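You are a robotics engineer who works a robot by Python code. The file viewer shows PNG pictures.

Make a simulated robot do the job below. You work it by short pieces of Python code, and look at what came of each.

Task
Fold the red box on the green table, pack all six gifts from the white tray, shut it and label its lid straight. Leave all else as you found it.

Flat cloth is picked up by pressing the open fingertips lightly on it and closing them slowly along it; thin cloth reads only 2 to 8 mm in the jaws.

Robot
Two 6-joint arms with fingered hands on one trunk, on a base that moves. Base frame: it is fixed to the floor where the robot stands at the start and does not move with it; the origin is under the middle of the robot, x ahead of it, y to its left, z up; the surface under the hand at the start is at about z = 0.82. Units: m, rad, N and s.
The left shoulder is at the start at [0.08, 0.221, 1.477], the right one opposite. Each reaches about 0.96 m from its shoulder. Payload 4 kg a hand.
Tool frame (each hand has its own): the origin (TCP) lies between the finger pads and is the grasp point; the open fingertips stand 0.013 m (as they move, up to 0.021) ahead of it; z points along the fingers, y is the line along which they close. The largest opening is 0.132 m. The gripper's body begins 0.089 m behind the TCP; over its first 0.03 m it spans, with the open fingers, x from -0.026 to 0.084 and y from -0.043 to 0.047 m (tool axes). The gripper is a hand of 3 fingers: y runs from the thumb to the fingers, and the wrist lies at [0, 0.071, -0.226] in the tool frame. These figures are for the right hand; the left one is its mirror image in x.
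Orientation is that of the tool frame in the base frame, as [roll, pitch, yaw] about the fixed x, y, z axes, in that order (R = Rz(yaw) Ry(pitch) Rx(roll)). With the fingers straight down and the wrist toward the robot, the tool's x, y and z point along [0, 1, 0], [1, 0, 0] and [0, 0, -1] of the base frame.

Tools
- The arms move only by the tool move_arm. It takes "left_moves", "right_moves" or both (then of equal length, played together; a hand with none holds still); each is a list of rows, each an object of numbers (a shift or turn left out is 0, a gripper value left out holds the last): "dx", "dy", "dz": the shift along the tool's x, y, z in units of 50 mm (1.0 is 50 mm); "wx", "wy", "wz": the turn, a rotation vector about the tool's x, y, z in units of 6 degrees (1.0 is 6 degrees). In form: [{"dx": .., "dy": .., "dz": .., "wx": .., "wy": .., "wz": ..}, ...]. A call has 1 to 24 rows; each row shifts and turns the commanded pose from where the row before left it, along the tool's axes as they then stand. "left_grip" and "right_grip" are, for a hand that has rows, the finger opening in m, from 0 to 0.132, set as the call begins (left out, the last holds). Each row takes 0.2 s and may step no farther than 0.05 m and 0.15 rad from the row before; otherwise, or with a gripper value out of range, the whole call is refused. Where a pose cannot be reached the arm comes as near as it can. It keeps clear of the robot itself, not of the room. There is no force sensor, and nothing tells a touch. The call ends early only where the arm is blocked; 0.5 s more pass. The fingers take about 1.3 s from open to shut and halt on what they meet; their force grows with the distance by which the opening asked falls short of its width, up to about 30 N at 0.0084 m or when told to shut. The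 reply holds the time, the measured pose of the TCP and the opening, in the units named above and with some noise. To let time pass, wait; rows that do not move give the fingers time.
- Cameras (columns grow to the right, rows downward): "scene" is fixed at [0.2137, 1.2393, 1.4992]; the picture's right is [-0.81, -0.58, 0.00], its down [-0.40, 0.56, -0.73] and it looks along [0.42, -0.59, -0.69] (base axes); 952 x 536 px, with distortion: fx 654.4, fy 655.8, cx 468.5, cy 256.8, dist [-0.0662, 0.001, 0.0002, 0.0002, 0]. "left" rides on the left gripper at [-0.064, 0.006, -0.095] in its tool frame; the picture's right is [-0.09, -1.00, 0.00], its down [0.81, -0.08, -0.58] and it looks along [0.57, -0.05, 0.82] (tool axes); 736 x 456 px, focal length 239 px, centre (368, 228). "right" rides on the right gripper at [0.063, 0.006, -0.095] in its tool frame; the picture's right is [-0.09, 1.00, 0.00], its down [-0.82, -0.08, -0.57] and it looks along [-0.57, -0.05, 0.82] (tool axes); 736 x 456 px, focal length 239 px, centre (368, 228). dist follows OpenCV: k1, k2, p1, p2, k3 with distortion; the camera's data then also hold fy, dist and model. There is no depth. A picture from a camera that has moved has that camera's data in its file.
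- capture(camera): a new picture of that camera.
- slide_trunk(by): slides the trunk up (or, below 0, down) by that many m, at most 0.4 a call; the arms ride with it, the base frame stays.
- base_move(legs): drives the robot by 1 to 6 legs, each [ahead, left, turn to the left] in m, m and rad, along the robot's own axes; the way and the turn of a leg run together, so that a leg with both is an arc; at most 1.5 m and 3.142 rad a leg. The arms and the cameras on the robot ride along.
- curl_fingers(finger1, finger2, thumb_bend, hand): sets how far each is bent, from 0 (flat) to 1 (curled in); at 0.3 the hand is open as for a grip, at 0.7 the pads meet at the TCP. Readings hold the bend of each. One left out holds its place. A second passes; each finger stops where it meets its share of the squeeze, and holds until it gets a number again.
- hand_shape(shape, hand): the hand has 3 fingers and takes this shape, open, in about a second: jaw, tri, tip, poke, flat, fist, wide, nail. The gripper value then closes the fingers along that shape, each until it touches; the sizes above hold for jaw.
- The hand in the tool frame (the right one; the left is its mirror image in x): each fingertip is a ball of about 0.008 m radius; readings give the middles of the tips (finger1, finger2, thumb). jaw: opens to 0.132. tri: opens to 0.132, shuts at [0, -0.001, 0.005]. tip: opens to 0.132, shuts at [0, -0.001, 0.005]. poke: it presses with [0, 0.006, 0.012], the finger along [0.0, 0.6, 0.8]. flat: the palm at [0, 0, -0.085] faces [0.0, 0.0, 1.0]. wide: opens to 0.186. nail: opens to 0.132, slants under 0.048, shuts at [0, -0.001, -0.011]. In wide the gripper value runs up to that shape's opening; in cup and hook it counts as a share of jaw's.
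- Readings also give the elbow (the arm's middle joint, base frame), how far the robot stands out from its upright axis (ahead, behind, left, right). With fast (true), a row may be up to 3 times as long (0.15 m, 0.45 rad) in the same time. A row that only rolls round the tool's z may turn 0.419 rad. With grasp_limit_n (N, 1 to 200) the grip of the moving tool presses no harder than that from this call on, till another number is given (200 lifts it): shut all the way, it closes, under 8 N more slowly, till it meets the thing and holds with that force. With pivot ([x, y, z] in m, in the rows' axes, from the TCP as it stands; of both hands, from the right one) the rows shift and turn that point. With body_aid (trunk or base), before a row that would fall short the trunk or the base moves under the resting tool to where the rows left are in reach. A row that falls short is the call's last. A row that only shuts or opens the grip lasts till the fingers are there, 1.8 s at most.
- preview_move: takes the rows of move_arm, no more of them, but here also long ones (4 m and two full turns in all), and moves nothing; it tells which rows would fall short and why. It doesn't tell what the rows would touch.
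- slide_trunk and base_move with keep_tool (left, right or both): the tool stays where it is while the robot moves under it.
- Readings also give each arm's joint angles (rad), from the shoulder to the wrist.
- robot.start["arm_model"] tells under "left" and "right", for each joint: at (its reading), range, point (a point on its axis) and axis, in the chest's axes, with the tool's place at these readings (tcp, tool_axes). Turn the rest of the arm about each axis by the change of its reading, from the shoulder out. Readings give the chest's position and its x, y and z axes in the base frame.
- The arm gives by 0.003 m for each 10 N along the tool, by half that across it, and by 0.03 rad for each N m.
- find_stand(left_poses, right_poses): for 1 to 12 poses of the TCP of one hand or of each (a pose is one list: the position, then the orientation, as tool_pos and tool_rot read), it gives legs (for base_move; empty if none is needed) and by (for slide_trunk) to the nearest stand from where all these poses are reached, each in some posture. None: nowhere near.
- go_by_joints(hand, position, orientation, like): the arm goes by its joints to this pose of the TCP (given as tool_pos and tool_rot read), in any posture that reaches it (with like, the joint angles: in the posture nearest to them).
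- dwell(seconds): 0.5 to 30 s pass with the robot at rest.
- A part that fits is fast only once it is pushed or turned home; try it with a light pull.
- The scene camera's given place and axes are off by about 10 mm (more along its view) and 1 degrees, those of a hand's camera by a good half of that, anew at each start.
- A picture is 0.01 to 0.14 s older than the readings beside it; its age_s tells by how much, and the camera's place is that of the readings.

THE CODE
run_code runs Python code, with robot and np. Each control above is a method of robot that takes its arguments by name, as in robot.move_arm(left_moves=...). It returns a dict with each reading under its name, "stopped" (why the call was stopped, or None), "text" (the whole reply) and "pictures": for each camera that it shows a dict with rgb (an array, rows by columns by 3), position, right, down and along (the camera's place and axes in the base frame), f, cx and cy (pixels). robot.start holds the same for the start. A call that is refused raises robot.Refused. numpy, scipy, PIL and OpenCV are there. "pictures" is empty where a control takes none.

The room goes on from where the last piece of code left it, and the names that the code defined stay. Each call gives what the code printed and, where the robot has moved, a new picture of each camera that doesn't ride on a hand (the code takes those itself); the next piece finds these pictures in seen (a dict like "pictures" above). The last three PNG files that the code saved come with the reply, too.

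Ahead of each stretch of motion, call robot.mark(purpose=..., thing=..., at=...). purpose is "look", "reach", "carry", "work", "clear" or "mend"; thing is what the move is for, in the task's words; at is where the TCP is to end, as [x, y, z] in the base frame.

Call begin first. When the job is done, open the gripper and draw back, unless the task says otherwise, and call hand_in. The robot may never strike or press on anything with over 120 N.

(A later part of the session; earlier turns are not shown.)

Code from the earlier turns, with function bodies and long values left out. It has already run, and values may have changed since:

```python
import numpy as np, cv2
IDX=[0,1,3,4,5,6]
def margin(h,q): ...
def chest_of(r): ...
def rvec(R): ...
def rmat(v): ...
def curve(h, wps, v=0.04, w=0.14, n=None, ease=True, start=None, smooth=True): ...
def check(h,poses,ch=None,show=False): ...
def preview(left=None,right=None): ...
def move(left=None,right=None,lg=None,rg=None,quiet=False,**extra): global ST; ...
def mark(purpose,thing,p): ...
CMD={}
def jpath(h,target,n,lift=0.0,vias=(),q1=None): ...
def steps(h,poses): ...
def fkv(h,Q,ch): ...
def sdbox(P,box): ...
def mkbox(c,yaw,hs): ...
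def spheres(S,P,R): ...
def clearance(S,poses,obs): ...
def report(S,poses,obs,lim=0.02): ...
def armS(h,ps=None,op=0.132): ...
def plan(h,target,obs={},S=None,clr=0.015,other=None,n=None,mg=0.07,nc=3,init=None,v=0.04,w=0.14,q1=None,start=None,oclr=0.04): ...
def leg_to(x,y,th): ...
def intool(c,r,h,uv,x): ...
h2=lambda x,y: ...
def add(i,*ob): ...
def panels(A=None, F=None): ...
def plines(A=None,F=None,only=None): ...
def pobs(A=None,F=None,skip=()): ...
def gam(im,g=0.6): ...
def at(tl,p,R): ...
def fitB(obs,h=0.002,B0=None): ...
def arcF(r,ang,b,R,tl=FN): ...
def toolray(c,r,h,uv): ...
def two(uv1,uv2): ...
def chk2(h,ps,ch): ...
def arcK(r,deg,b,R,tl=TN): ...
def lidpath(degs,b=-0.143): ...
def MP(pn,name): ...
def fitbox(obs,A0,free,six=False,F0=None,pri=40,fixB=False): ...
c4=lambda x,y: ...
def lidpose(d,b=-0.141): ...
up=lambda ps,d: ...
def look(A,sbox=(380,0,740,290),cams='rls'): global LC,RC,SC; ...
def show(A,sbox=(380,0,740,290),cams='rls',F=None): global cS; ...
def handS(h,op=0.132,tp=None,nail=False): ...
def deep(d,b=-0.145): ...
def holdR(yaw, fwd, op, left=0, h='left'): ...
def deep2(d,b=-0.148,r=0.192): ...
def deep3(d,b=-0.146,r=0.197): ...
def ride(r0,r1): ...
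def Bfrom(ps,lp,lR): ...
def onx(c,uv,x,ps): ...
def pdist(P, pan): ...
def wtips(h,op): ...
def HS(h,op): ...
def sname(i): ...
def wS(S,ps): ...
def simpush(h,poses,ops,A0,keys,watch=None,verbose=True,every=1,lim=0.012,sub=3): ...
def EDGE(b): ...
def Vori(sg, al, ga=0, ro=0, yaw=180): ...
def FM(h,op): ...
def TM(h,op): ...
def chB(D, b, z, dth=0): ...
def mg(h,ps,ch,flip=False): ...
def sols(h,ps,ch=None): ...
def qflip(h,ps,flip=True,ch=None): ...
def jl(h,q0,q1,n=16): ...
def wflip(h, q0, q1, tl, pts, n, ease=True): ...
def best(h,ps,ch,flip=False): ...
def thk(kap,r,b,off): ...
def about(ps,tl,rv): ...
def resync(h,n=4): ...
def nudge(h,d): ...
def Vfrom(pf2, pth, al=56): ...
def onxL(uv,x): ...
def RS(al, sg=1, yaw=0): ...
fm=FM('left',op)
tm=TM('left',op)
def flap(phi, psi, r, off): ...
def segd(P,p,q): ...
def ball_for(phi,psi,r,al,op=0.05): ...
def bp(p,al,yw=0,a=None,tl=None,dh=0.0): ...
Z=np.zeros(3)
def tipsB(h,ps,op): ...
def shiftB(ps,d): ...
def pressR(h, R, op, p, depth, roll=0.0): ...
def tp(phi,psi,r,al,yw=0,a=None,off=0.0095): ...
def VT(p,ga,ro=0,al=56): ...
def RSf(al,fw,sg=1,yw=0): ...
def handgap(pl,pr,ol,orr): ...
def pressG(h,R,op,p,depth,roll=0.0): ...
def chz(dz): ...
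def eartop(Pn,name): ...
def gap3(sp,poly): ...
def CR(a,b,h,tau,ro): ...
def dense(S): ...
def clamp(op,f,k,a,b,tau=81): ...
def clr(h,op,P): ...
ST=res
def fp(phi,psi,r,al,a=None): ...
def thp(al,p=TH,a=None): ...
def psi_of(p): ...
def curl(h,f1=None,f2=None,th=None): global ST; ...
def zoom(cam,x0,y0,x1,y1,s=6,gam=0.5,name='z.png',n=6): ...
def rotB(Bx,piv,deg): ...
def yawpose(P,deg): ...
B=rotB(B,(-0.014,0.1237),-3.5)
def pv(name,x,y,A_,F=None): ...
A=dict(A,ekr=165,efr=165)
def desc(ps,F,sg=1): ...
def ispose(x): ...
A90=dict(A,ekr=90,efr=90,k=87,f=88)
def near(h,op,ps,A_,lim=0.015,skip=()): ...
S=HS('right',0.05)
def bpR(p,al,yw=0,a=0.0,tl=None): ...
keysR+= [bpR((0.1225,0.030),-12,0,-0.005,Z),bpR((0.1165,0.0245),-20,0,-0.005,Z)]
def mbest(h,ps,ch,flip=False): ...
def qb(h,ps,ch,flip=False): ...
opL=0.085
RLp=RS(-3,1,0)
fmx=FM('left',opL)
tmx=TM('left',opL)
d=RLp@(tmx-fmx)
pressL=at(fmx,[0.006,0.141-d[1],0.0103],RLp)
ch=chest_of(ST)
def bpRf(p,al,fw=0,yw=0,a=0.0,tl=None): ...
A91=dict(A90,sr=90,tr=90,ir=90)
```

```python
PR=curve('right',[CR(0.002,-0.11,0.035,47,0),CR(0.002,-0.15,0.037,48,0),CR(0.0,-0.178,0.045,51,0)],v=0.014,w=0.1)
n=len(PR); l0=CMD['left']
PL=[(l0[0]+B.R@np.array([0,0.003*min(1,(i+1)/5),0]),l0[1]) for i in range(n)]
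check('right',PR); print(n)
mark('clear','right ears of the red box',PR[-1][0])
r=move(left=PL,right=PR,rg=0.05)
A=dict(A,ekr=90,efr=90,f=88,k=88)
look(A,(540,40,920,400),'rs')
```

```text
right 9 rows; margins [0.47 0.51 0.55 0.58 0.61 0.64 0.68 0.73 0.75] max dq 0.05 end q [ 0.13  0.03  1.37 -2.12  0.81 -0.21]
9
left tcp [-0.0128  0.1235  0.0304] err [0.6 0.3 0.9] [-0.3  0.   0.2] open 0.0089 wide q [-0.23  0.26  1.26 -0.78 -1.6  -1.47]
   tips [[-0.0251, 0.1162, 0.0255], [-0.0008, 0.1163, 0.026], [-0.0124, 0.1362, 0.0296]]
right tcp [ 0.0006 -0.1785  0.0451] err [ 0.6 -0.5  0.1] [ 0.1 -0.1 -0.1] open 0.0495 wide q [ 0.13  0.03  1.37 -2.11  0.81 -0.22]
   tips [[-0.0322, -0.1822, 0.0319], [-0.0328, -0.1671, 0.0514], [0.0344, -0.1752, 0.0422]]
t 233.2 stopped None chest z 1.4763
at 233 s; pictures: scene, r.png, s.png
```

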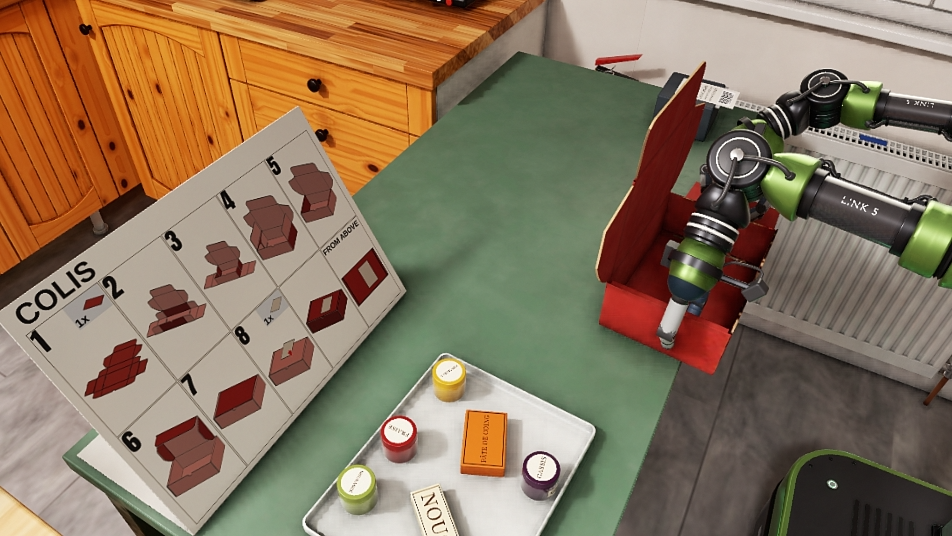

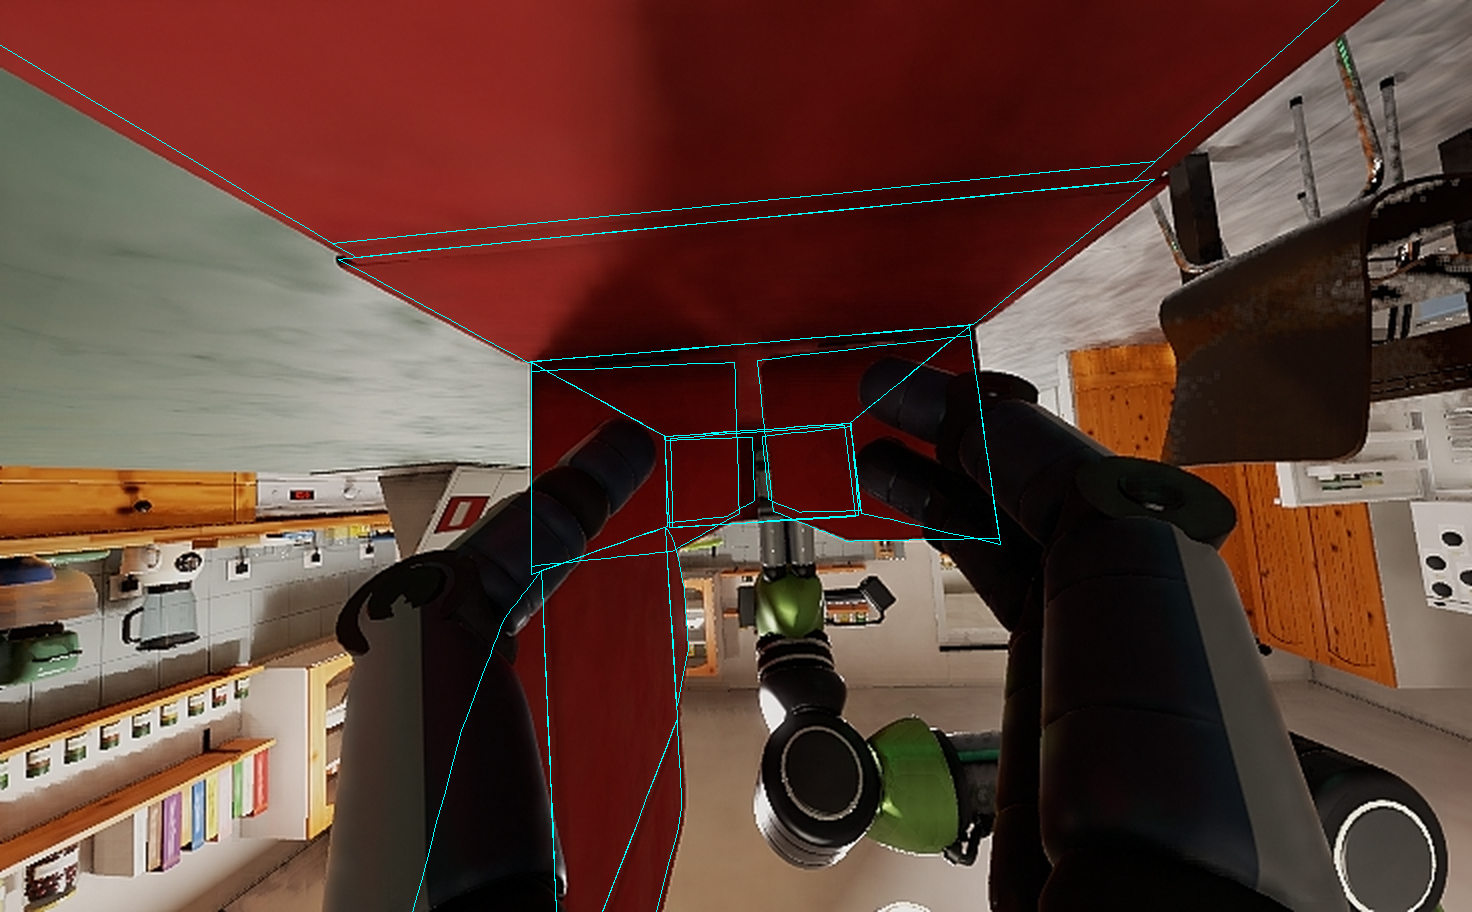

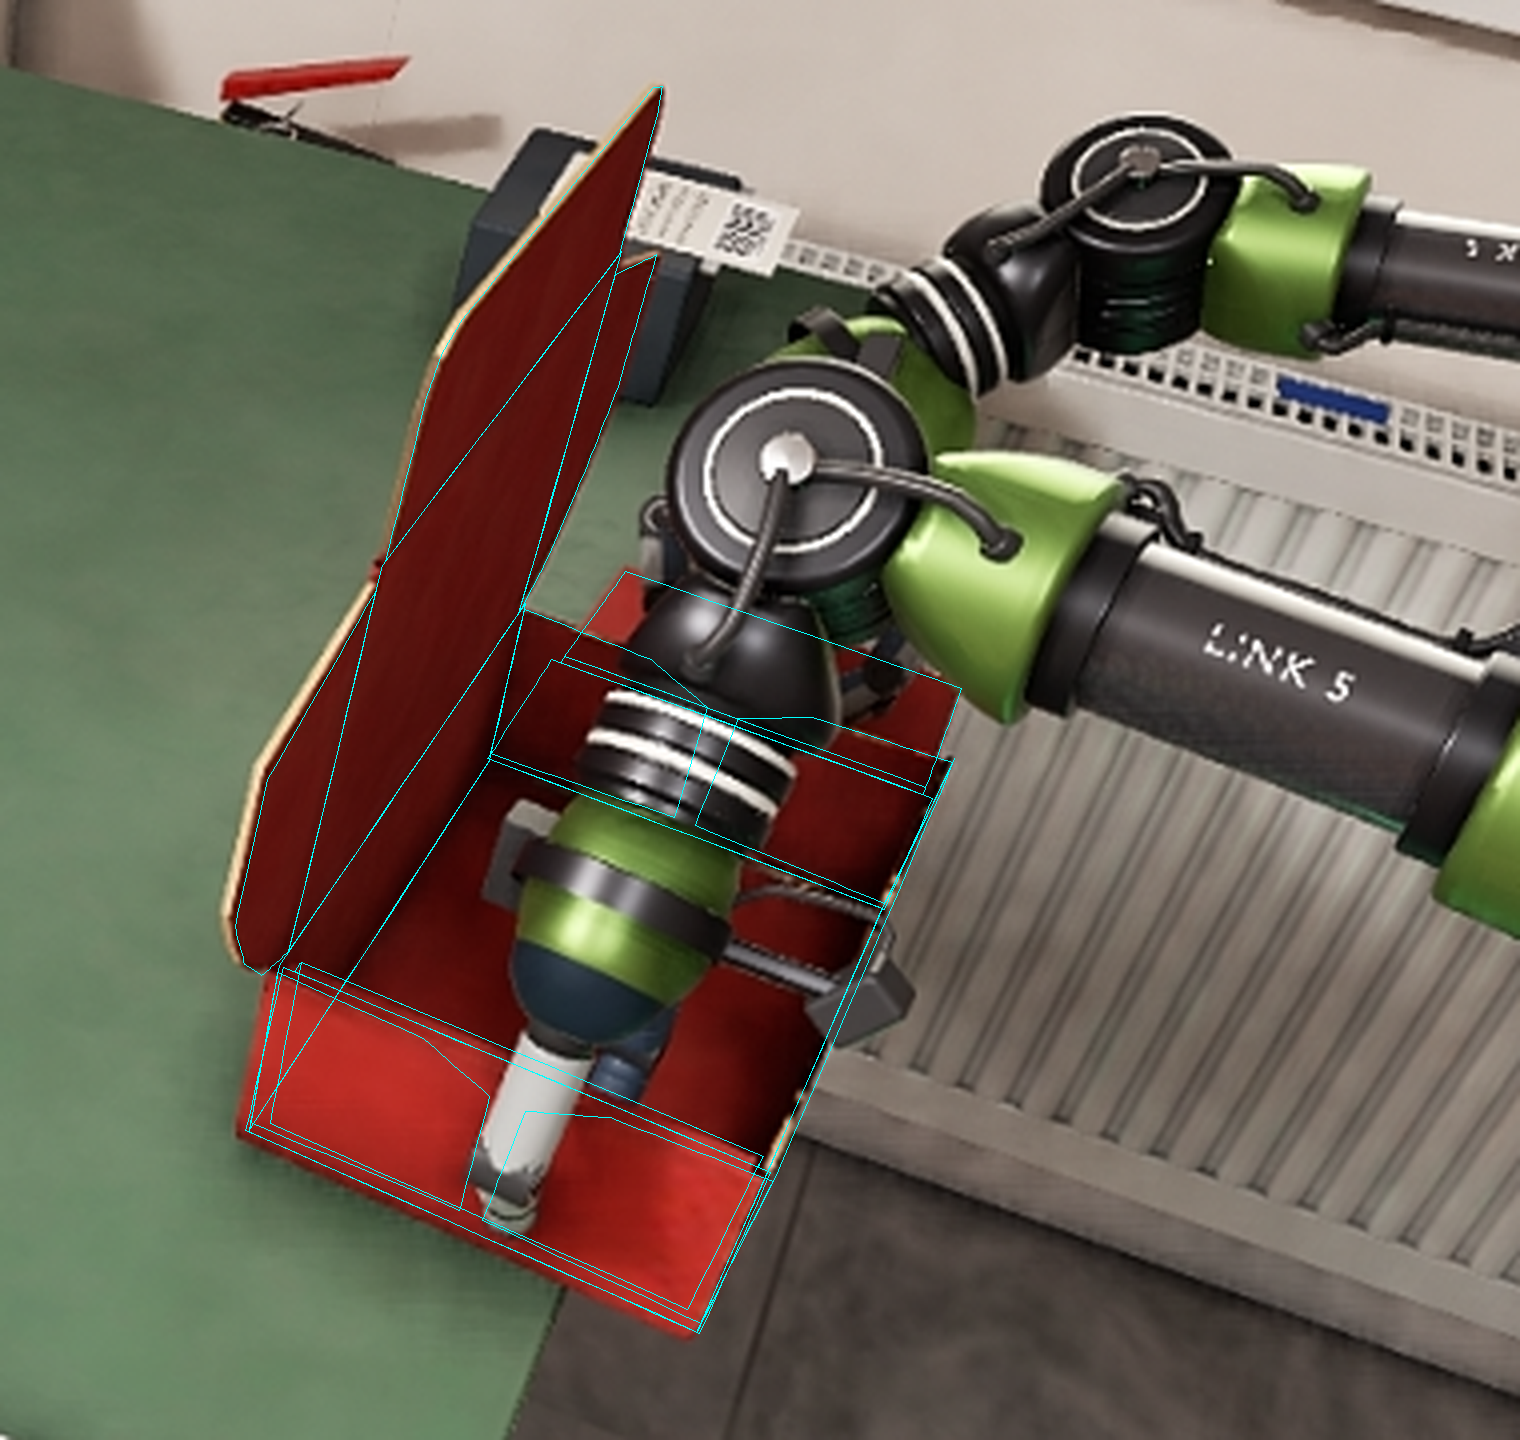

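```python
q0=qflip('right',CMD['right'],True); 
pre=bpR((0.335,0.035),60,6,-0.05)
q1=qb('right',pre,chest_of(ST)); print(np.round(q0,2),np.round(q1,2))
def steps(P,start):
    Q=[start]+list(P)
    return np.round([np.linalg.norm(Q[i+1][0]-Q[i][0]) for i in range(len(P))],3),np.round([np.linalg.norm(rvec(Q[i][1].T@Q[i+1][1])) for i in range(len(P))],2)
PW,QW=wflip('right',q0,q1,Z,[(0.03,-0.235,0.075),(0.05,-0.29,0.10),(0.0,-0.335,0.06)],20,ease=False)
print(*steps(PW,CMD['right']),sep='\n')
for p,q in zip(PW,QW): print(np.round(B.l(p[0]),3),'wrist',np.round(B.l(p[0]+p[1]@np.array([0,0.071,-0.226])),3),np.round(q[IDX],2),near('right',0.05,p,A,0.03))
print(clr('right',0.05,PW))
```

```text
[ 0.13  0.04  0.    1.36 -2.11  0.81 -0.22] [ 0.52  0.16  0.    1.2   0.33 -1.48 -1.95]
[0.014 0.014 0.014 0.014 0.014 0.016 0.016 0.015 0.013 0.01  0.013 0.016 0.017 0.017 0.015 0.014 0.014 0.015 0.015 0.015]
[0.15 0.13 0.12 0.12 0.11 0.1  0.1  0.1  0.09 0.1  0.11 0.11 0.12 0.13 0.13 0.14 0.15 0.17 0.2  0.25]
[ 0.007 -0.188  0.051] wrist [-0.095 -0.36   0.179] [ 0.15 -0.02  1.4  -1.99  0.7  -0.31] ['sr:f1@0 26', 'tr:f1@0 29']
[ 0.013 -0.2    0.057] wrist [-0.116 -0.363  0.172] [ 0.16 -0.07  1.43 -1.87  0.58 -0.39] []
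[ 0.019 -0.212  0.063] wrist [-0.133 -0.361  0.167] [ 0.16 -0.11  1.46 -1.74  0.47 -0.48] []
[ 0.025 -0.223  0.069] wrist [-0.146 -0.357  0.164] [ 0.15 -0.14  1.48 -1.62  0.35 -0.57] []
[ 0.03  -0.235  0.075] wrist [-0.156 -0.351  0.165] [ 0.14 -0.17  1.51 -1.5   0.24 -0.65] []
[ 0.036 -0.248  0.082] wrist [-0.162 -0.345  0.168] [ 0.12 -0.19  1.54 -1.38  0.12 -0.74] []
[ 0.042 -0.261  0.089] wrist [-0.164 -0.34   0.175] [ 0.1  -0.2   1.57 -1.26  0.01 -0.82] []
[ 0.047 -0.274  0.096] wrist [-0.164 -0.335  0.185] [ 0.08 -0.21  1.61 -1.13 -0.11 -0.91] []
[ 0.05  -0.286  0.1  ] wrist [-0.162 -0.33   0.195] [ 0.07 -0.21  1.64 -1.01 -0.22 -1.  ] []
[ 0.049 -0.296  0.099] wrist [-0.161 -0.328  0.205] [ 0.06 -0.21  1.67 -0.89 -0.34 -1.08] []
[ 0.042 -0.306  0.094] wrist [-0.161 -0.328  0.215] [ 0.06 -0.22  1.7  -0.77 -0.45 -1.17] []
[ 0.032 -0.315  0.086] wrist [-0.16  -0.331  0.224] [ 0.07 -0.22  1.73 -0.65 -0.57 -1.26] []
[ 0.02  -0.323  0.077] wrist [-0.158 -0.338  0.232] [ 0.09 -0.22  1.76 -0.52 -0.68 -1.34] []
[ 0.008 -0.33   0.067] wrist [-0.153 -0.349  0.239] [ 0.13 -0.21  1.77 -0.4  -0.79 -1.43] []
[-0.002 -0.336  0.058] wrist [-0.145 -0.364  0.245] [ 0.17 -0.19  1.76 -0.28 -0.91 -1.52] []
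[-0.012 -0.341  0.049] wrist [-0.134 -0.384  0.248] [ 0.23 -0.15  1.74 -0.16 -1.02 -1.6 ] ['table:th@0 26']
[-0.021 -0.345  0.04 ] wrist [-0.122 -0.408  0.245] [ 0.3  -0.11  1.69 -0.04 -1.14 -1.69] []
[-0.031 -0.349  0.03 ] wrist [-0.107 -0.438  0.236] [ 0.37 -0.05  1.6   0.08 -1.25 -1.77] []
[-0.042 -0.352  0.02 ] wrist [-0.091 -0.473  0.217] [ 0.45  0.03  1.46  0.21 -1.37 -1.86] []
[-0.052 -0.354  0.009] wrist [-0.069 -0.513  0.183] [ 0.52  0.16  1.2   0.33 -1.48 -1.95] []
{'table': 0.024, 'disp': 0.077, 'label': 0.08, 'counter': 0.517, 'board': 0.504, 'tray': 0.447}
at 233 s; pictures: none, as the robot has not moved
```

```python
def slerp(a,b,t): return (a[0]+t*(b[0]-a[0]),a[1]@rmat(t*rvec(a[1].T@b[1])))
def resample(P,start,v=0.04,w=0.14,n=None):
    Q=[start]+list(P)
    c=np.array([max(np.linalg.norm(Q[i+1][0]-Q[i][0])/v,np.linalg.norm(rvec(Q[i][1].T@Q[i+1][1]))/w) for i in range(len(P))])+1e-9
    s=np.r_[0,np.cumsum(c)]; n=n or int(np.ceil(s[-1])); out=[]
    for t in np.linspace(0,s[-1],n+1)[1:]:
        i=min(np.searchsorted(s,t,side='right')-1,len(P)-1); out.append(slerp(Q[i],Q[i+1],(t-s[i])/c[i]))
    return out
pre=bpR((0.325,0.020),60,6,-0.052); q1=qb('right',pre,chest_of(ST))
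PWd,QWd=wflip('right',q0,q1,Z,[(0.025,-0.235,0.072),(0.04,-0.29,0.09),(-0.008,-0.335,0.05)],120,ease=False)
PW=resample(PWd,CMD['right'],0.04,0.138)
PU=curve('right',[bpR((0.312,-0.012),60,6,-0.05),bpR((0.298,-0.033),60,6,-0.048)],v=0.025,start=PW[-1],ease=True)
PR=PW+PU; print(len(PW),len(PU)); print(*steps(PR,CMD['right']),sep='\n')
for p in PR[-8:]: print(tipsB('right',p,0.05)[0],near('right',0.05,p,A,0.03))
# left
RLp=RS(-3,1,-2); d=RLp@(tmx-fmx)
pL0=at(fmx,[0.004,0.1425-d[1],0.0103+0.004],RLp); pL1=at(fmx,[0.004,0.1425-d[1],0.0103-0.007],RLp)
l0=CMD['left']; la=up(l0,0.002)
mid=(pL0[0]+np.array([0,0,0.012]),pL0[1])
PL=[la,la]+[slerp(la,mid,t) for t in (0.15,0.4,0.7,0.92)]+[pL0,slerp(pL0,pL1,0.6),pL1]
PL+= [pL1]*(len(PR)-len(PL))
check('left',PL[:10]); print([near('left',opL,p,A,0.008,('base','efl','ekl')) for p in PL[4:9]])
print(preview(right=PR[:24]) if len(PR)<=24 else 'long')
```

```text
19 4
[0.013 0.014 0.016 0.017 0.019 0.021 0.02  0.016 0.017 0.019 0.019 0.016 0.013 0.013 0.012 0.011 0.01  0.009 0.007 0.01  0.02  0.02  0.01 ]
[0.14 0.14 0.14 0.14 0.14 0.14 0.14 0.14 0.14 0.14 0.14 0.14 0.14 0.14 0.14 0.14 0.14 0.14 0.14 0.   0.   0.   0.  ]
[-0.052  -0.3145  0.0297] []
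[-0.0571 -0.3171  0.0257] []
[-0.0611 -0.3197  0.0224] []
[-0.0636 -0.3223  0.0197] []
[-0.0633 -0.3198  0.0102] ['ir:f1@0 27']
[-0.0622 -0.3126 -0.0082] ['ir:f1@0 20']
[-0.0608 -0.3027 -0.0252] ['ir:f1@15 19']
[-0.0599 -0.2967 -0.033 ] ['ir:f1@26 18']
left 10 rows; margins [0.4  0.4  0.4  0.39 0.38 0.37 0.4  0.42 0.43 0.43] max dq 0.05 end q [-0.27  0.36  1.08 -0.74 -1.58 -1.37]
[[], [], ['sl:th@82 7', 'tl:th@86 7', 'table:f1@0 7'], ['sl:th@86 3', 'tl:th@90 3', 'table:f1@0 0'], ['sl:th@90 -0', 'tl:th@94 0', 'il:th@94 6', 'table:f1@0 -4']]
every row is in reach
right fingertips at the last pose, as now bent (base frame): [[0.286, 0.192, 0.789], [0.31, 0.191, 0.789], [0.297, 0.157, 0.731]]
None
at 233 s; pictures: scene
```

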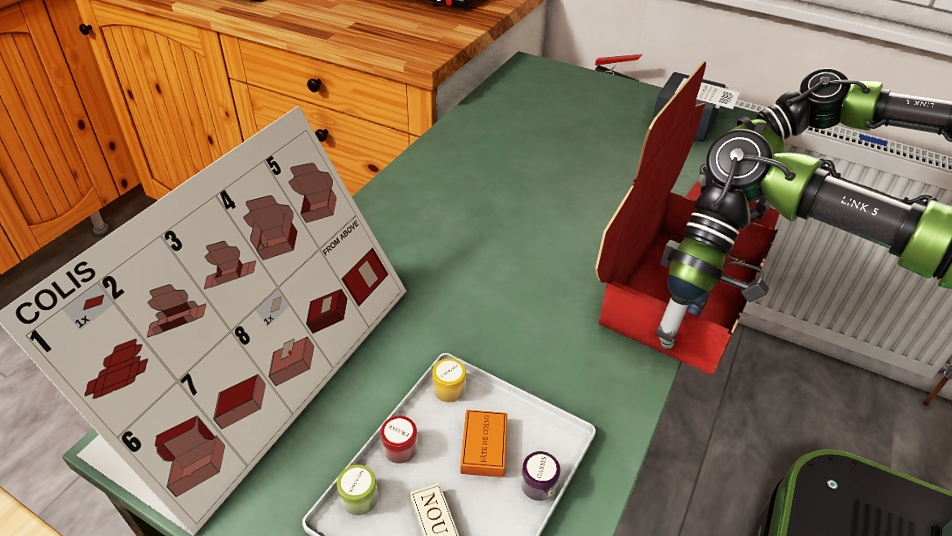

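```python
print(clr('right',0.05,PR[-8:]))
mark('reach','right side flap of the red box',PR[-1][0])
r=move(left=PL,right=PR,lg=opL)
look(A,(540,40,920,400),'rls')
```

```text
{'table': 0.033, 'disp': 0.108, 'label': 0.092, 'counter': 0.619, 'board': 0.639, 'tray': 0.574}
left tcp [0.0058 0.0926 0.0172] err [0.1 1.2 6.3] [-1.7  0.2 -0. ] open 0.0845 wide q [-0.26  0.35  1.11 -0.71 -1.58 -1.4 ]
   tips [[-0.0084, 0.0423, 0.0116], [0.0162, 0.0424, 0.011], [0.0071, 0.1451, 0.0147]]
right tcp [-0.0502 -0.3186 -0.0593] err [-0.  -0.1 -0.7] [-0.   0.   0.1] open 0.0494 wide q [ 0.44  0.22  0.9   0.36 -1.23 -1.96]
   tips [[-0.0605, -0.2964, -0.0336], [-0.036, -0.299, -0.0328], [-0.0517, -0.3316, -0.0908]]
t 239.0 stopped None chest z 1.4767
at 239 s; pictures: scene, r.png, l.png, s.png
```

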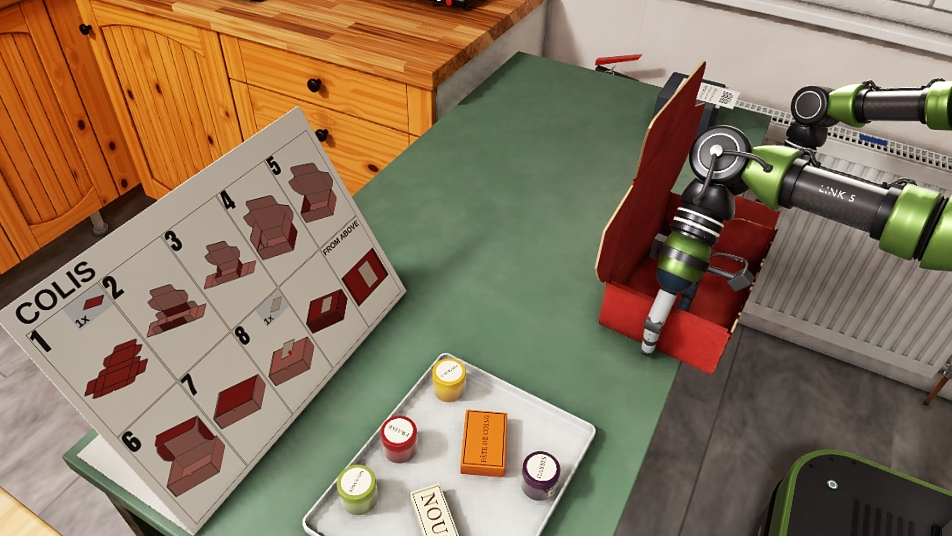

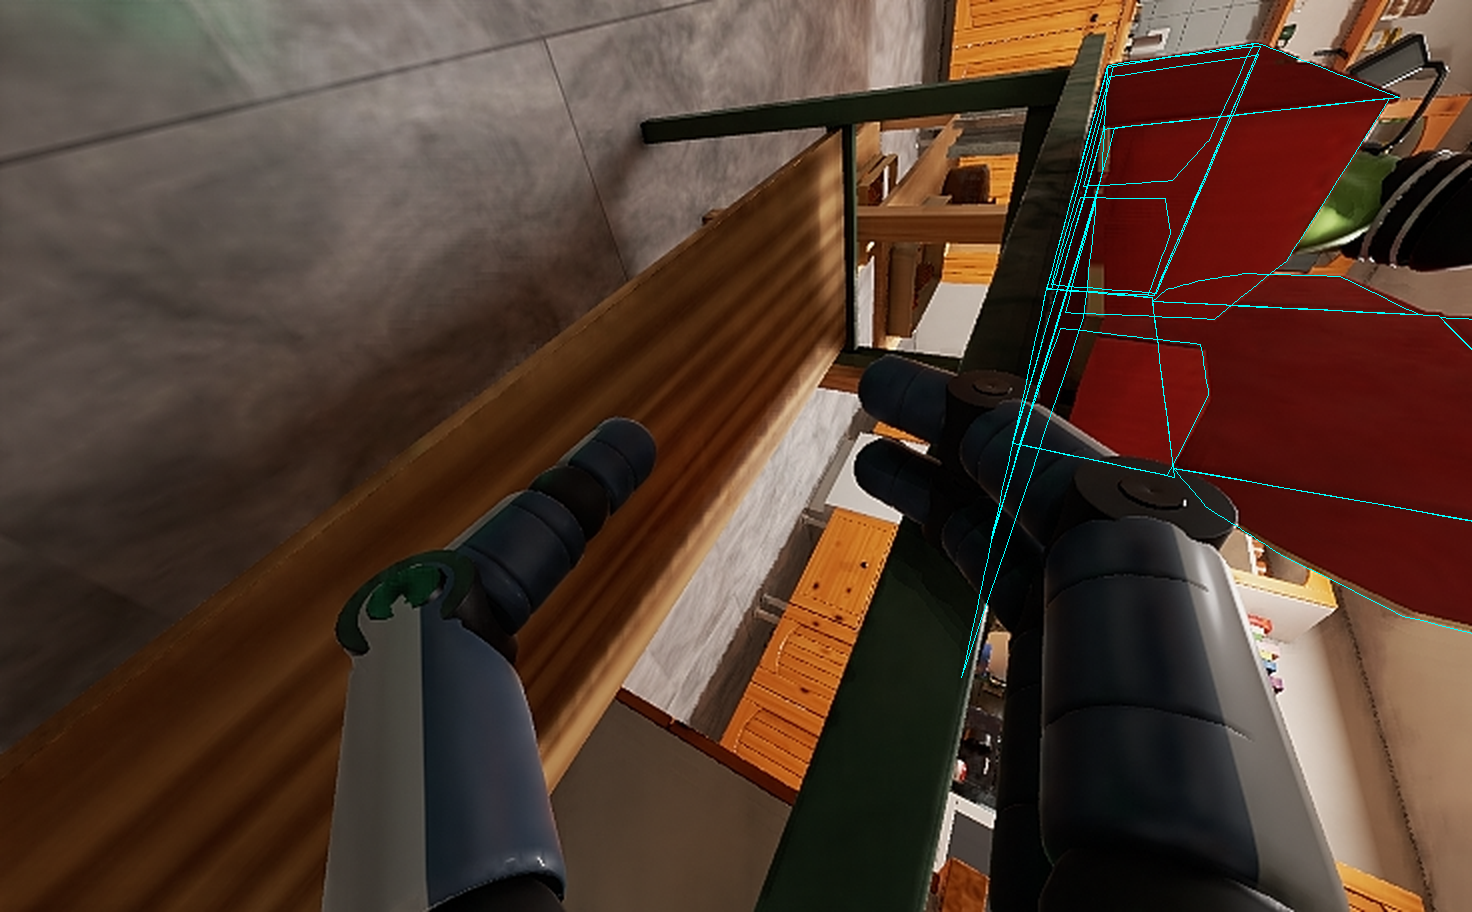

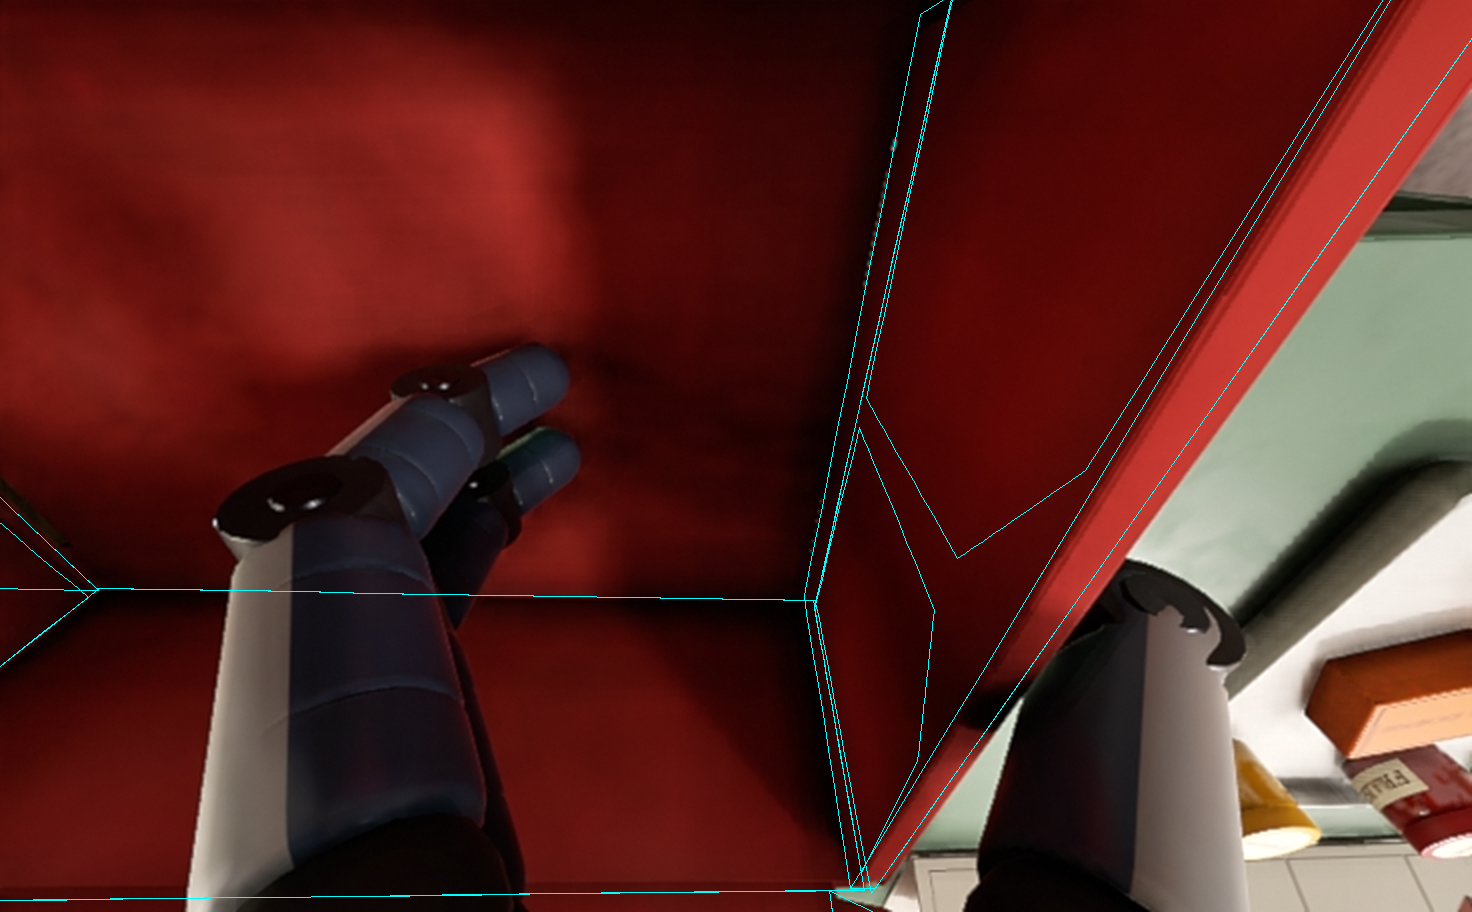

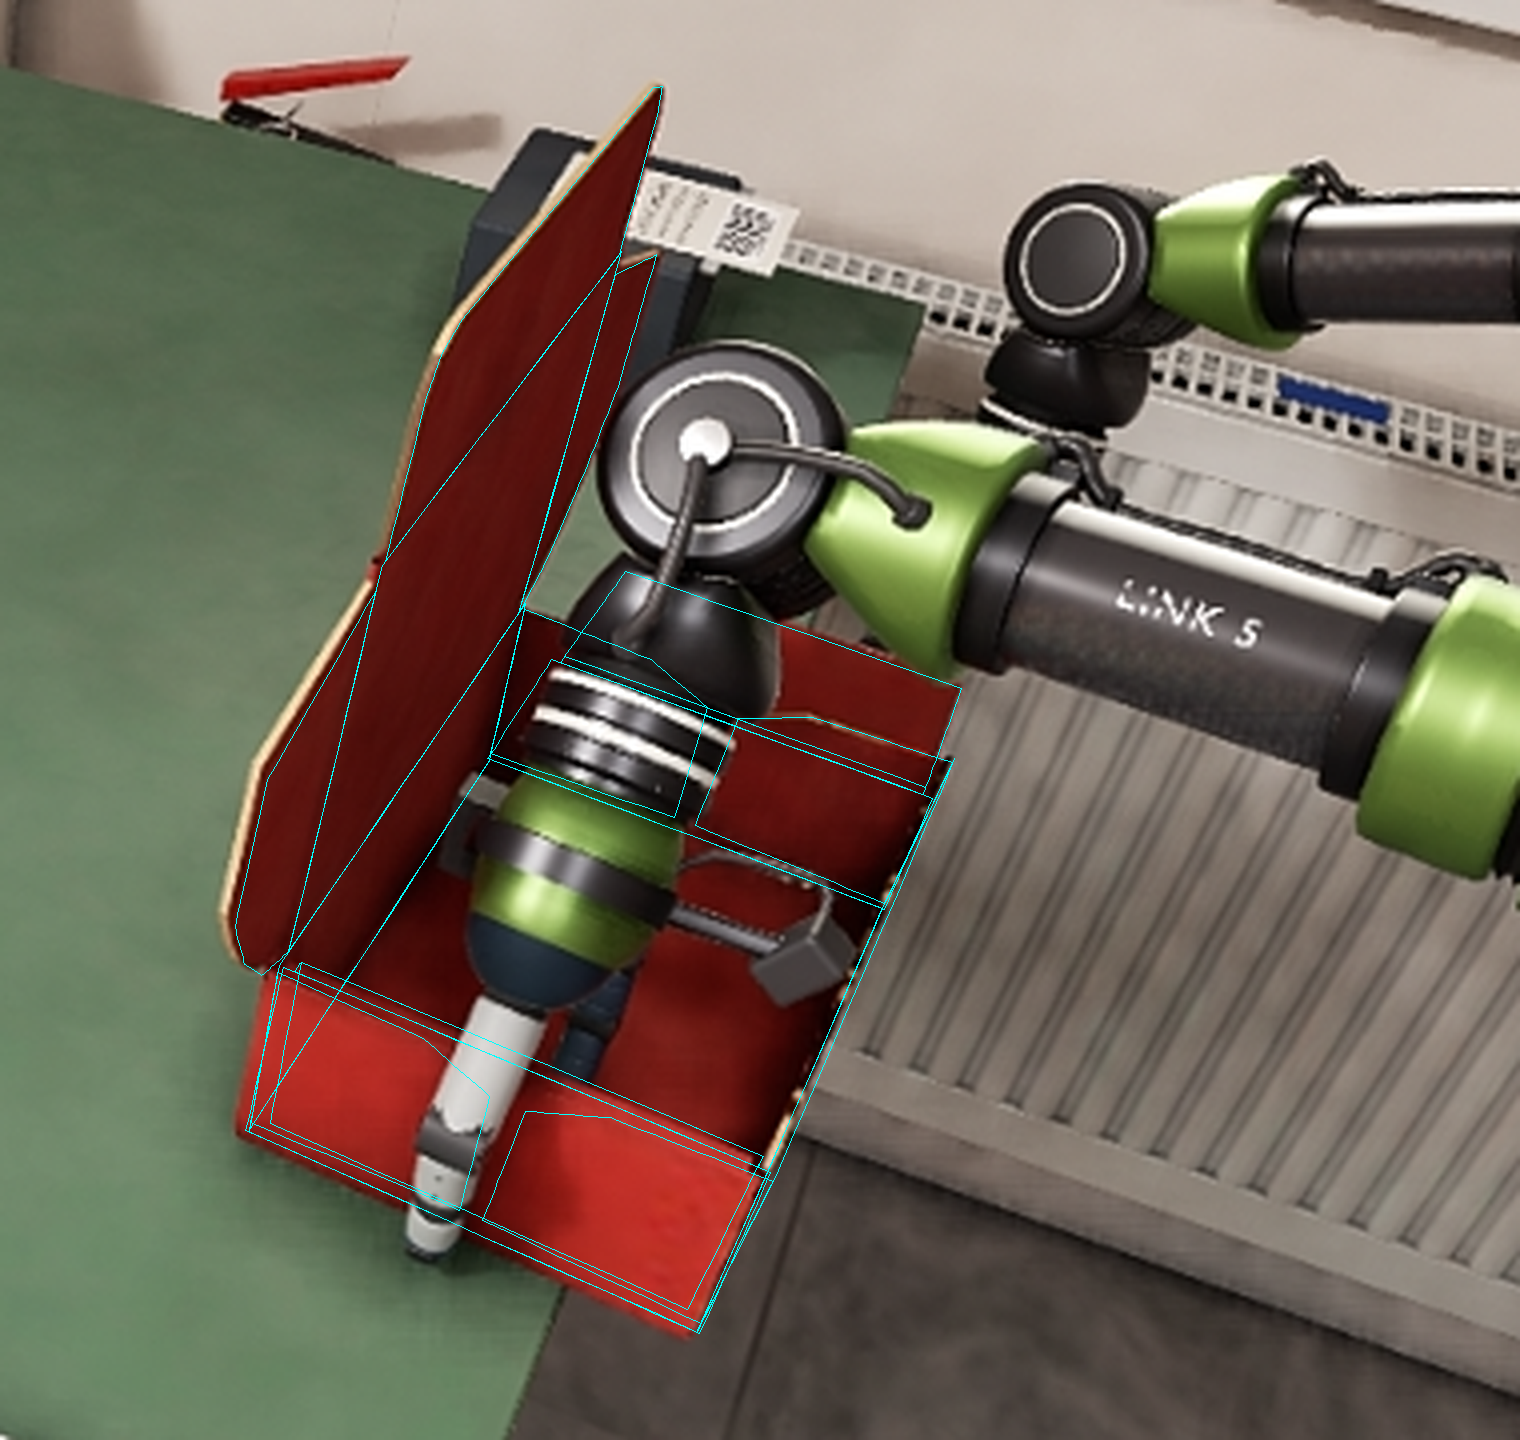

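```python
def kR(phi,psi,rr,al,yw,aa):
    p,off=ball_for(phi,psi,rr,al); return bpR(p,al,yw,aa)
wp=[kR(0,0,0.070,60,6,-0.046),kR(10,10,.069,60,6,-0.044),kR(25,20,.068,62,5,-0.037),kR(45,27,.064,64,3,-0.026)]
PR=curve('right',wp,v=0.02)
print(len(PR)); check('right',PR); print(clr('right',0.05,PR))
for p in PR: print(tipsB('right',p,0.05)[[1,2]].tolist(),near('right',0.05,p,A,0.02,('sr','tr','ir')))
mark('work','right side wall of the red box',PR[-1][0])
r=move(right=PR)
A=dict(A,sr=45,tr=13.5,ir=13.5)
look(A,(540,40,920,400),'rs')
```

```text
11
right 11 rows; margins [0.77 0.73 0.66 0.6  0.54 0.49 0.46 0.42 0.4  0.38 0.37] max dq 0.10 end q [ 0.24  0.12  1.48  0.42 -1.63 -1.65]
{'table': 0.029, 'disp': 0.105, 'label': 0.092, 'counter': 0.594, 'board': 0.558, 'tray': 0.491}
[[-0.0351, -0.2895, -0.0327], [-0.0506, -0.3219, -0.0893]] []
[[-0.0334, -0.2814, -0.0202], [-0.0489, -0.3138, -0.0769]] []
[[-0.0329, -0.2816, -0.0006], [-0.0483, -0.314, -0.0573]] []
[[-0.0321, -0.2817, 0.019], [-0.0476, -0.3141, -0.0377]] []
[[-0.0306, -0.2788, 0.0384], [-0.0459, -0.3107, -0.0186]] []
[[-0.0284, -0.2712, 0.0565], [-0.0434, -0.3026, -0.0009]] []
[[-0.0257, -0.2615, 0.0734], [-0.0405, -0.2924, 0.0157]] []
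[[-0.0227, -0.2503, 0.0892], [-0.0372, -0.2806, 0.0311]] []
[[-0.0194, -0.2367, 0.103], [-0.0335, -0.2666, 0.0445]] []
[[-0.0159, -0.2215, 0.1147], [-0.0296, -0.2509, 0.056]] []
[[-0.014, -0.2134, 0.1199], [-0.0276, -0.2425, 0.061]] []
left tcp [0.0059 0.0926 0.0172] err [0.2 1.2 6.3] [-1.7  0.2 -0. ] open 0.0854 wide q [-0.26  0.35  1.11 -0.71 -1.58 -1.4 ]
   tips [[-0.0083, 0.0423, 0.0116], [0.0163, 0.0424, 0.011], [0.0072, 0.1451, 0.0147]]
right tcp [-0.0265 -0.2318  0.0921] err [ 0.5 -0.3 -0.8] [-0.  -0.1 -0.2] open 0.0497 wide q [ 0.25  0.11  1.48  0.42 -1.63 -1.66]
   tips [[-0.038, -0.212, 0.1192], [-0.0134, -0.2135, 0.12], [-0.0273, -0.2427, 0.0598]]
t 241.7 stopped None chest z 1.4767
at 242 s; pictures: scene, r.png, s.png
```

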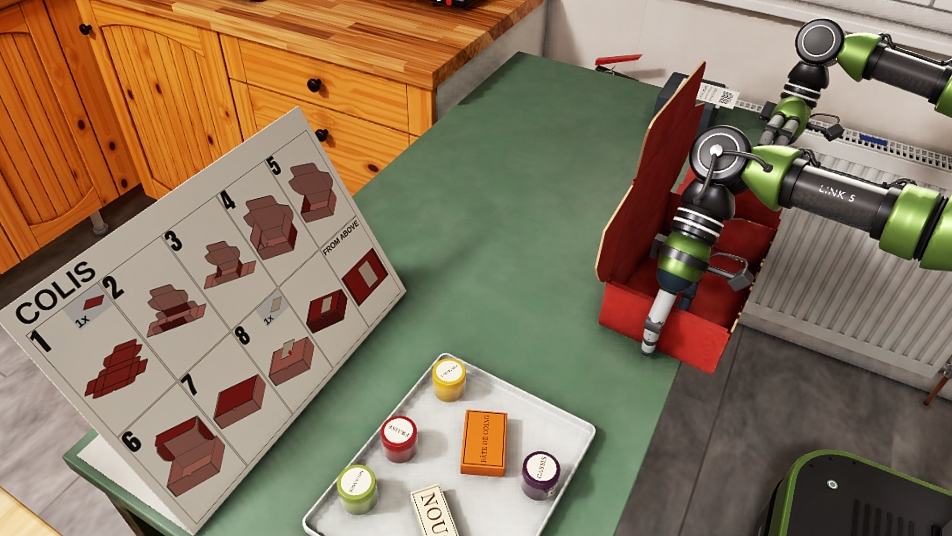

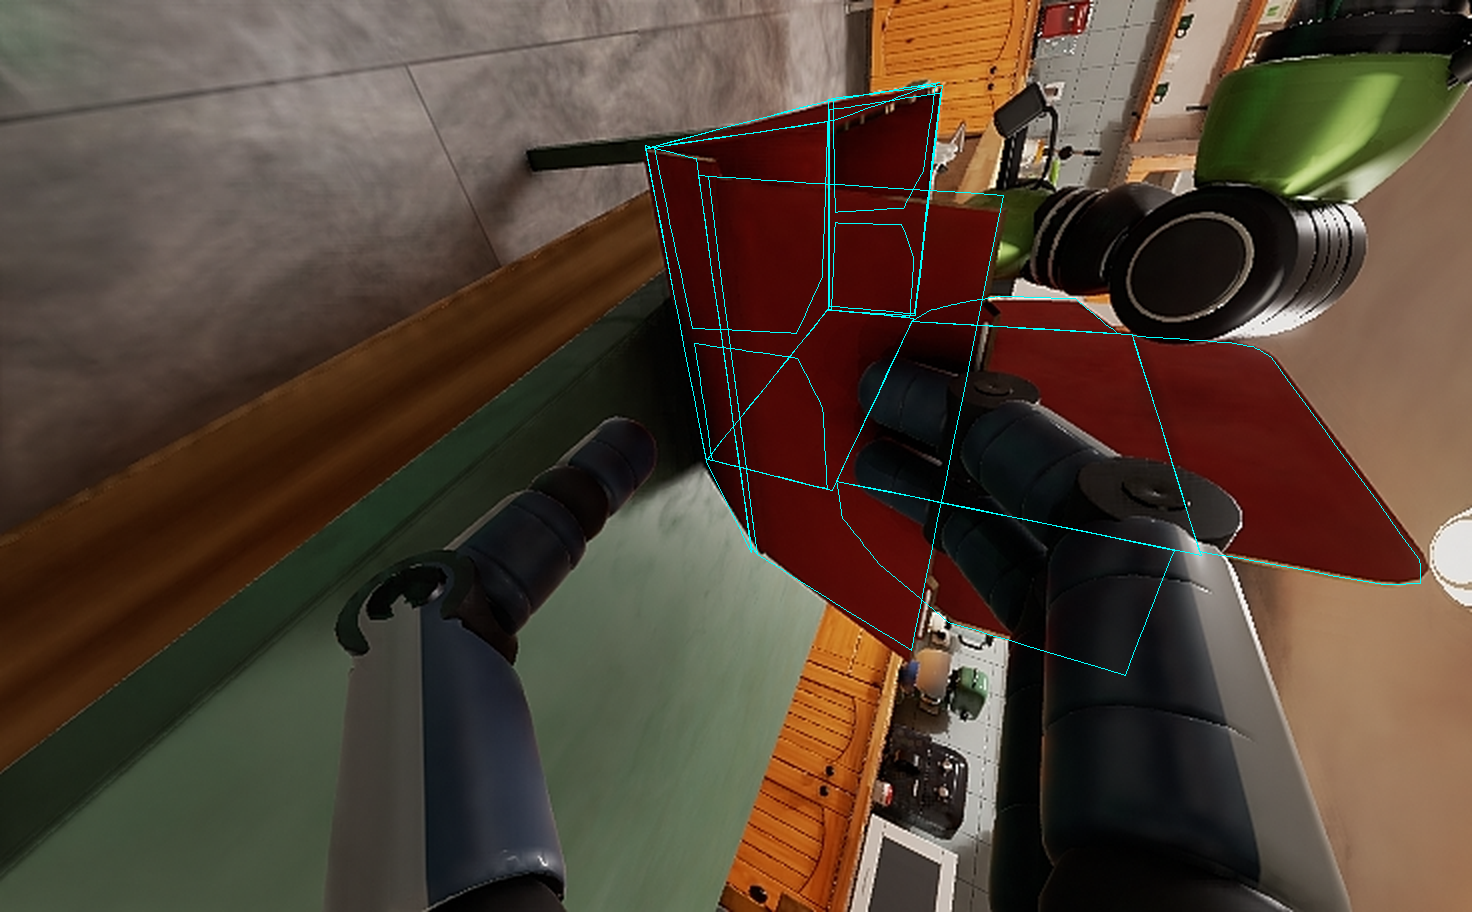

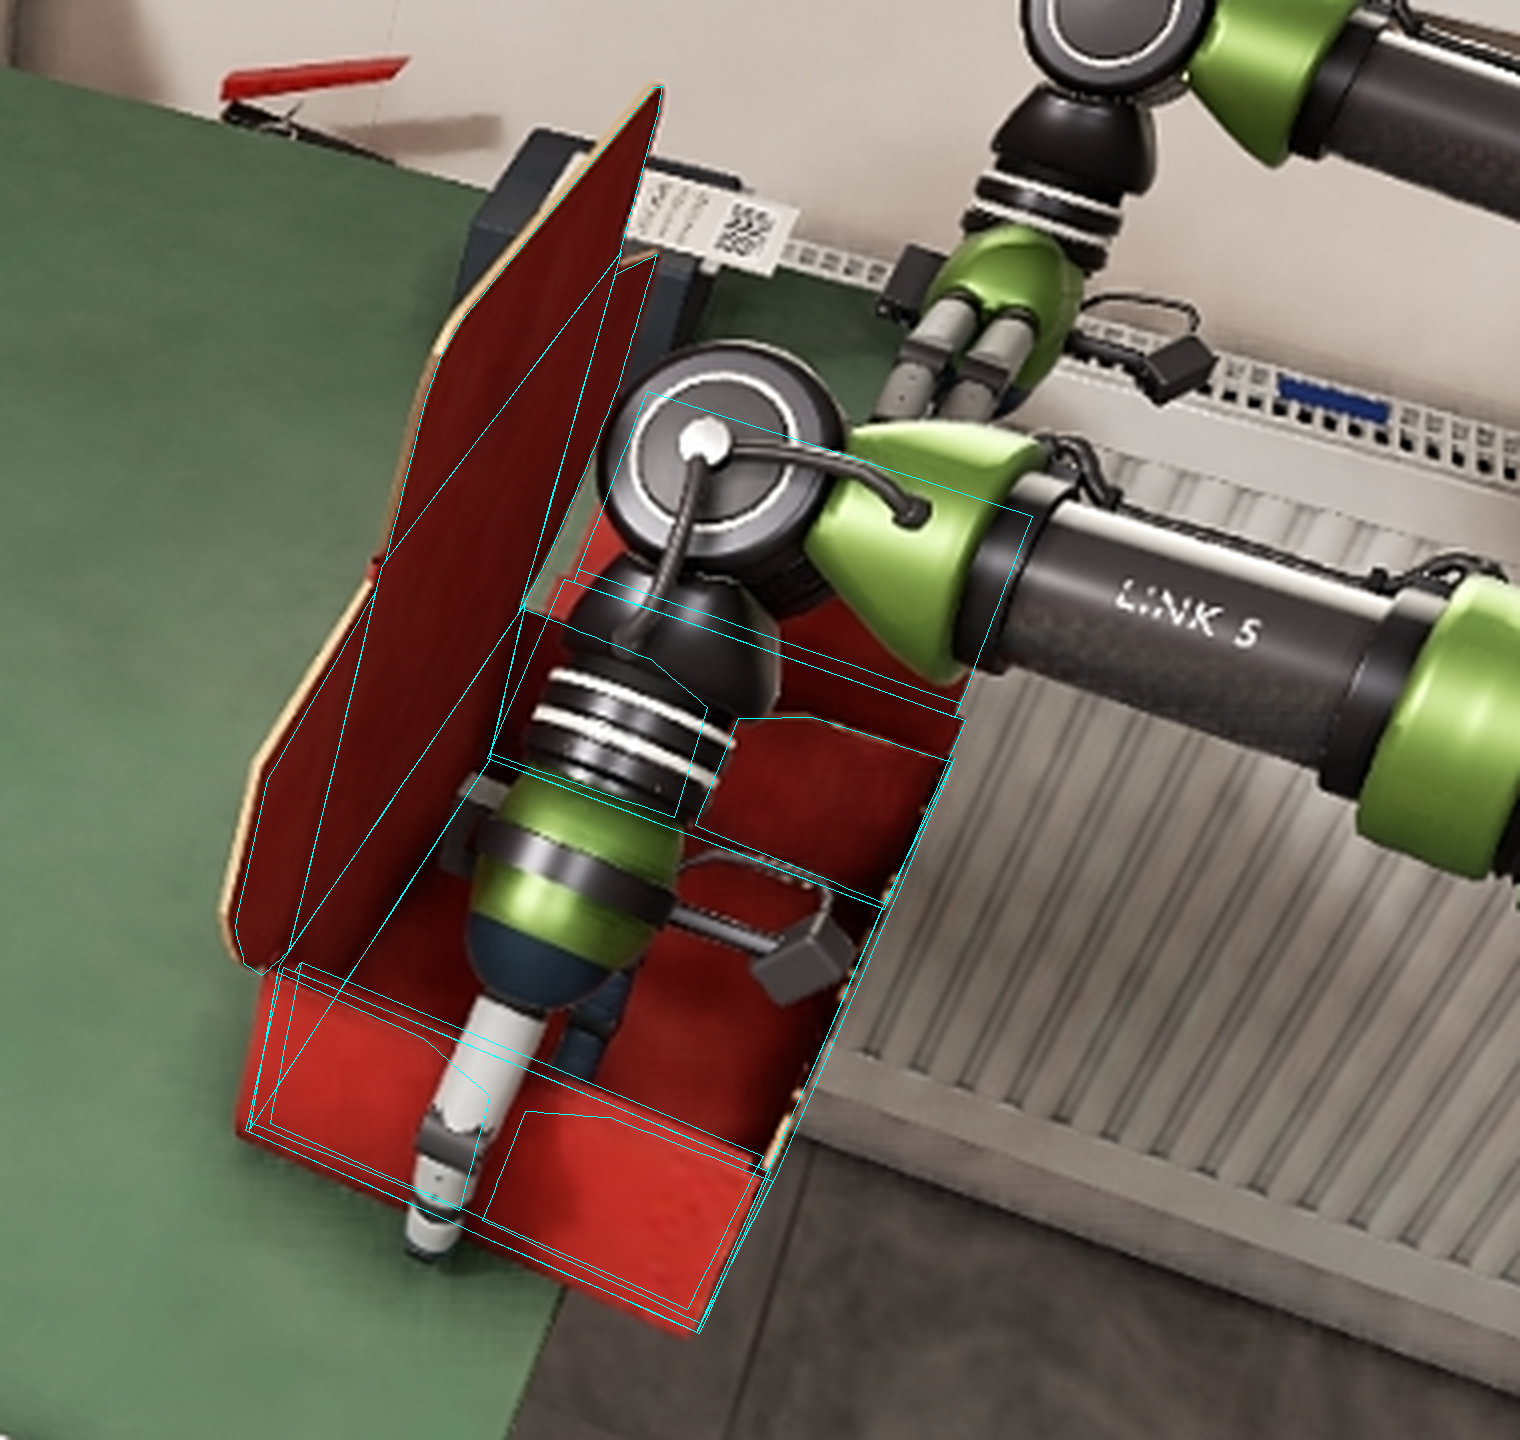

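```python
wp=[kR(65,30,.058,66,1,-0.015),kR(80,33,.047,68,0,-0.007),bpRf((0.1340,0.056),68,0,0,-0.004,tm)]
PR=curve('right',wp,v=0.018)
print(len(PR)); check('right',PR)
for p in PR: print(tipsB('right',p,0.05)[[1,2]].tolist(),near('right',0.05,p,A,0.02,('sr','tr','ir')))
mark('work','right side wall of the red box',PR[-1][0])
r=move(right=PR)
A=dict(A,sr=90,tr=21,ir=21)
look(A,(540,40,920,400),'rs')
```

```text
8
right 8 rows; margins [0.37 0.36 0.37 0.39 0.41 0.45 0.49 0.51] max dq 0.04 end q [ 0.02  0.2   1.32  0.49 -1.5  -1.54]
[[-0.0124, -0.2064, 0.1243], [-0.0258, -0.2353, 0.0652]] []
[[-0.0091, -0.1916, 0.1315], [-0.0222, -0.2201, 0.0721]] []
[[-0.0057, -0.1759, 0.136], [-0.0184, -0.2039, 0.0764]] []
[[-0.002, -0.1598, 0.1372], [-0.0145, -0.1871, 0.0772]] []
[[0.0017, -0.1438, 0.1355], [-0.0105, -0.1703, 0.0751]] []
[[0.005, -0.1281, 0.1319], [-0.007, -0.1537, 0.0711]] []
[[0.0073, -0.1142, 0.1228], [-0.0047, -0.1399, 0.062]] ['efr:th@0 7', 'ekr:th@0 11']
[[0.008, -0.1083, 0.1168], [-0.004, -0.134, 0.056]] ['efr:th@0 2', 'ekr:th@0 6']
left tcp [0.0058 0.0925 0.0171] err [0.1 1.1 6.2] [-1.6  0.1  0.1] open 0.084 wide q [-0.26  0.35  1.11 -0.71 -1.58 -1.39]
   tips [[-0.0083, 0.0422, 0.0113], [0.0163, 0.0423, 0.0109], [0.0069, 0.145, 0.0147]]
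right tcp [-0.0045 -0.1254  0.088 ] err [-0.5 -0.3 -0.6] [ 0.4 -0.2 -0.1] open 0.0509 wide q [ 0.03  0.19  1.33  0.5  -1.49 -1.54]
   tips [[-0.0165, -0.1084, 0.1177], [0.0073, -0.1077, 0.1183], [-0.0046, -0.1338, 0.0549]]
t 243.9 stopped None chest z 1.4768
at 244 s; pictures: scene, r.png, s.png
```

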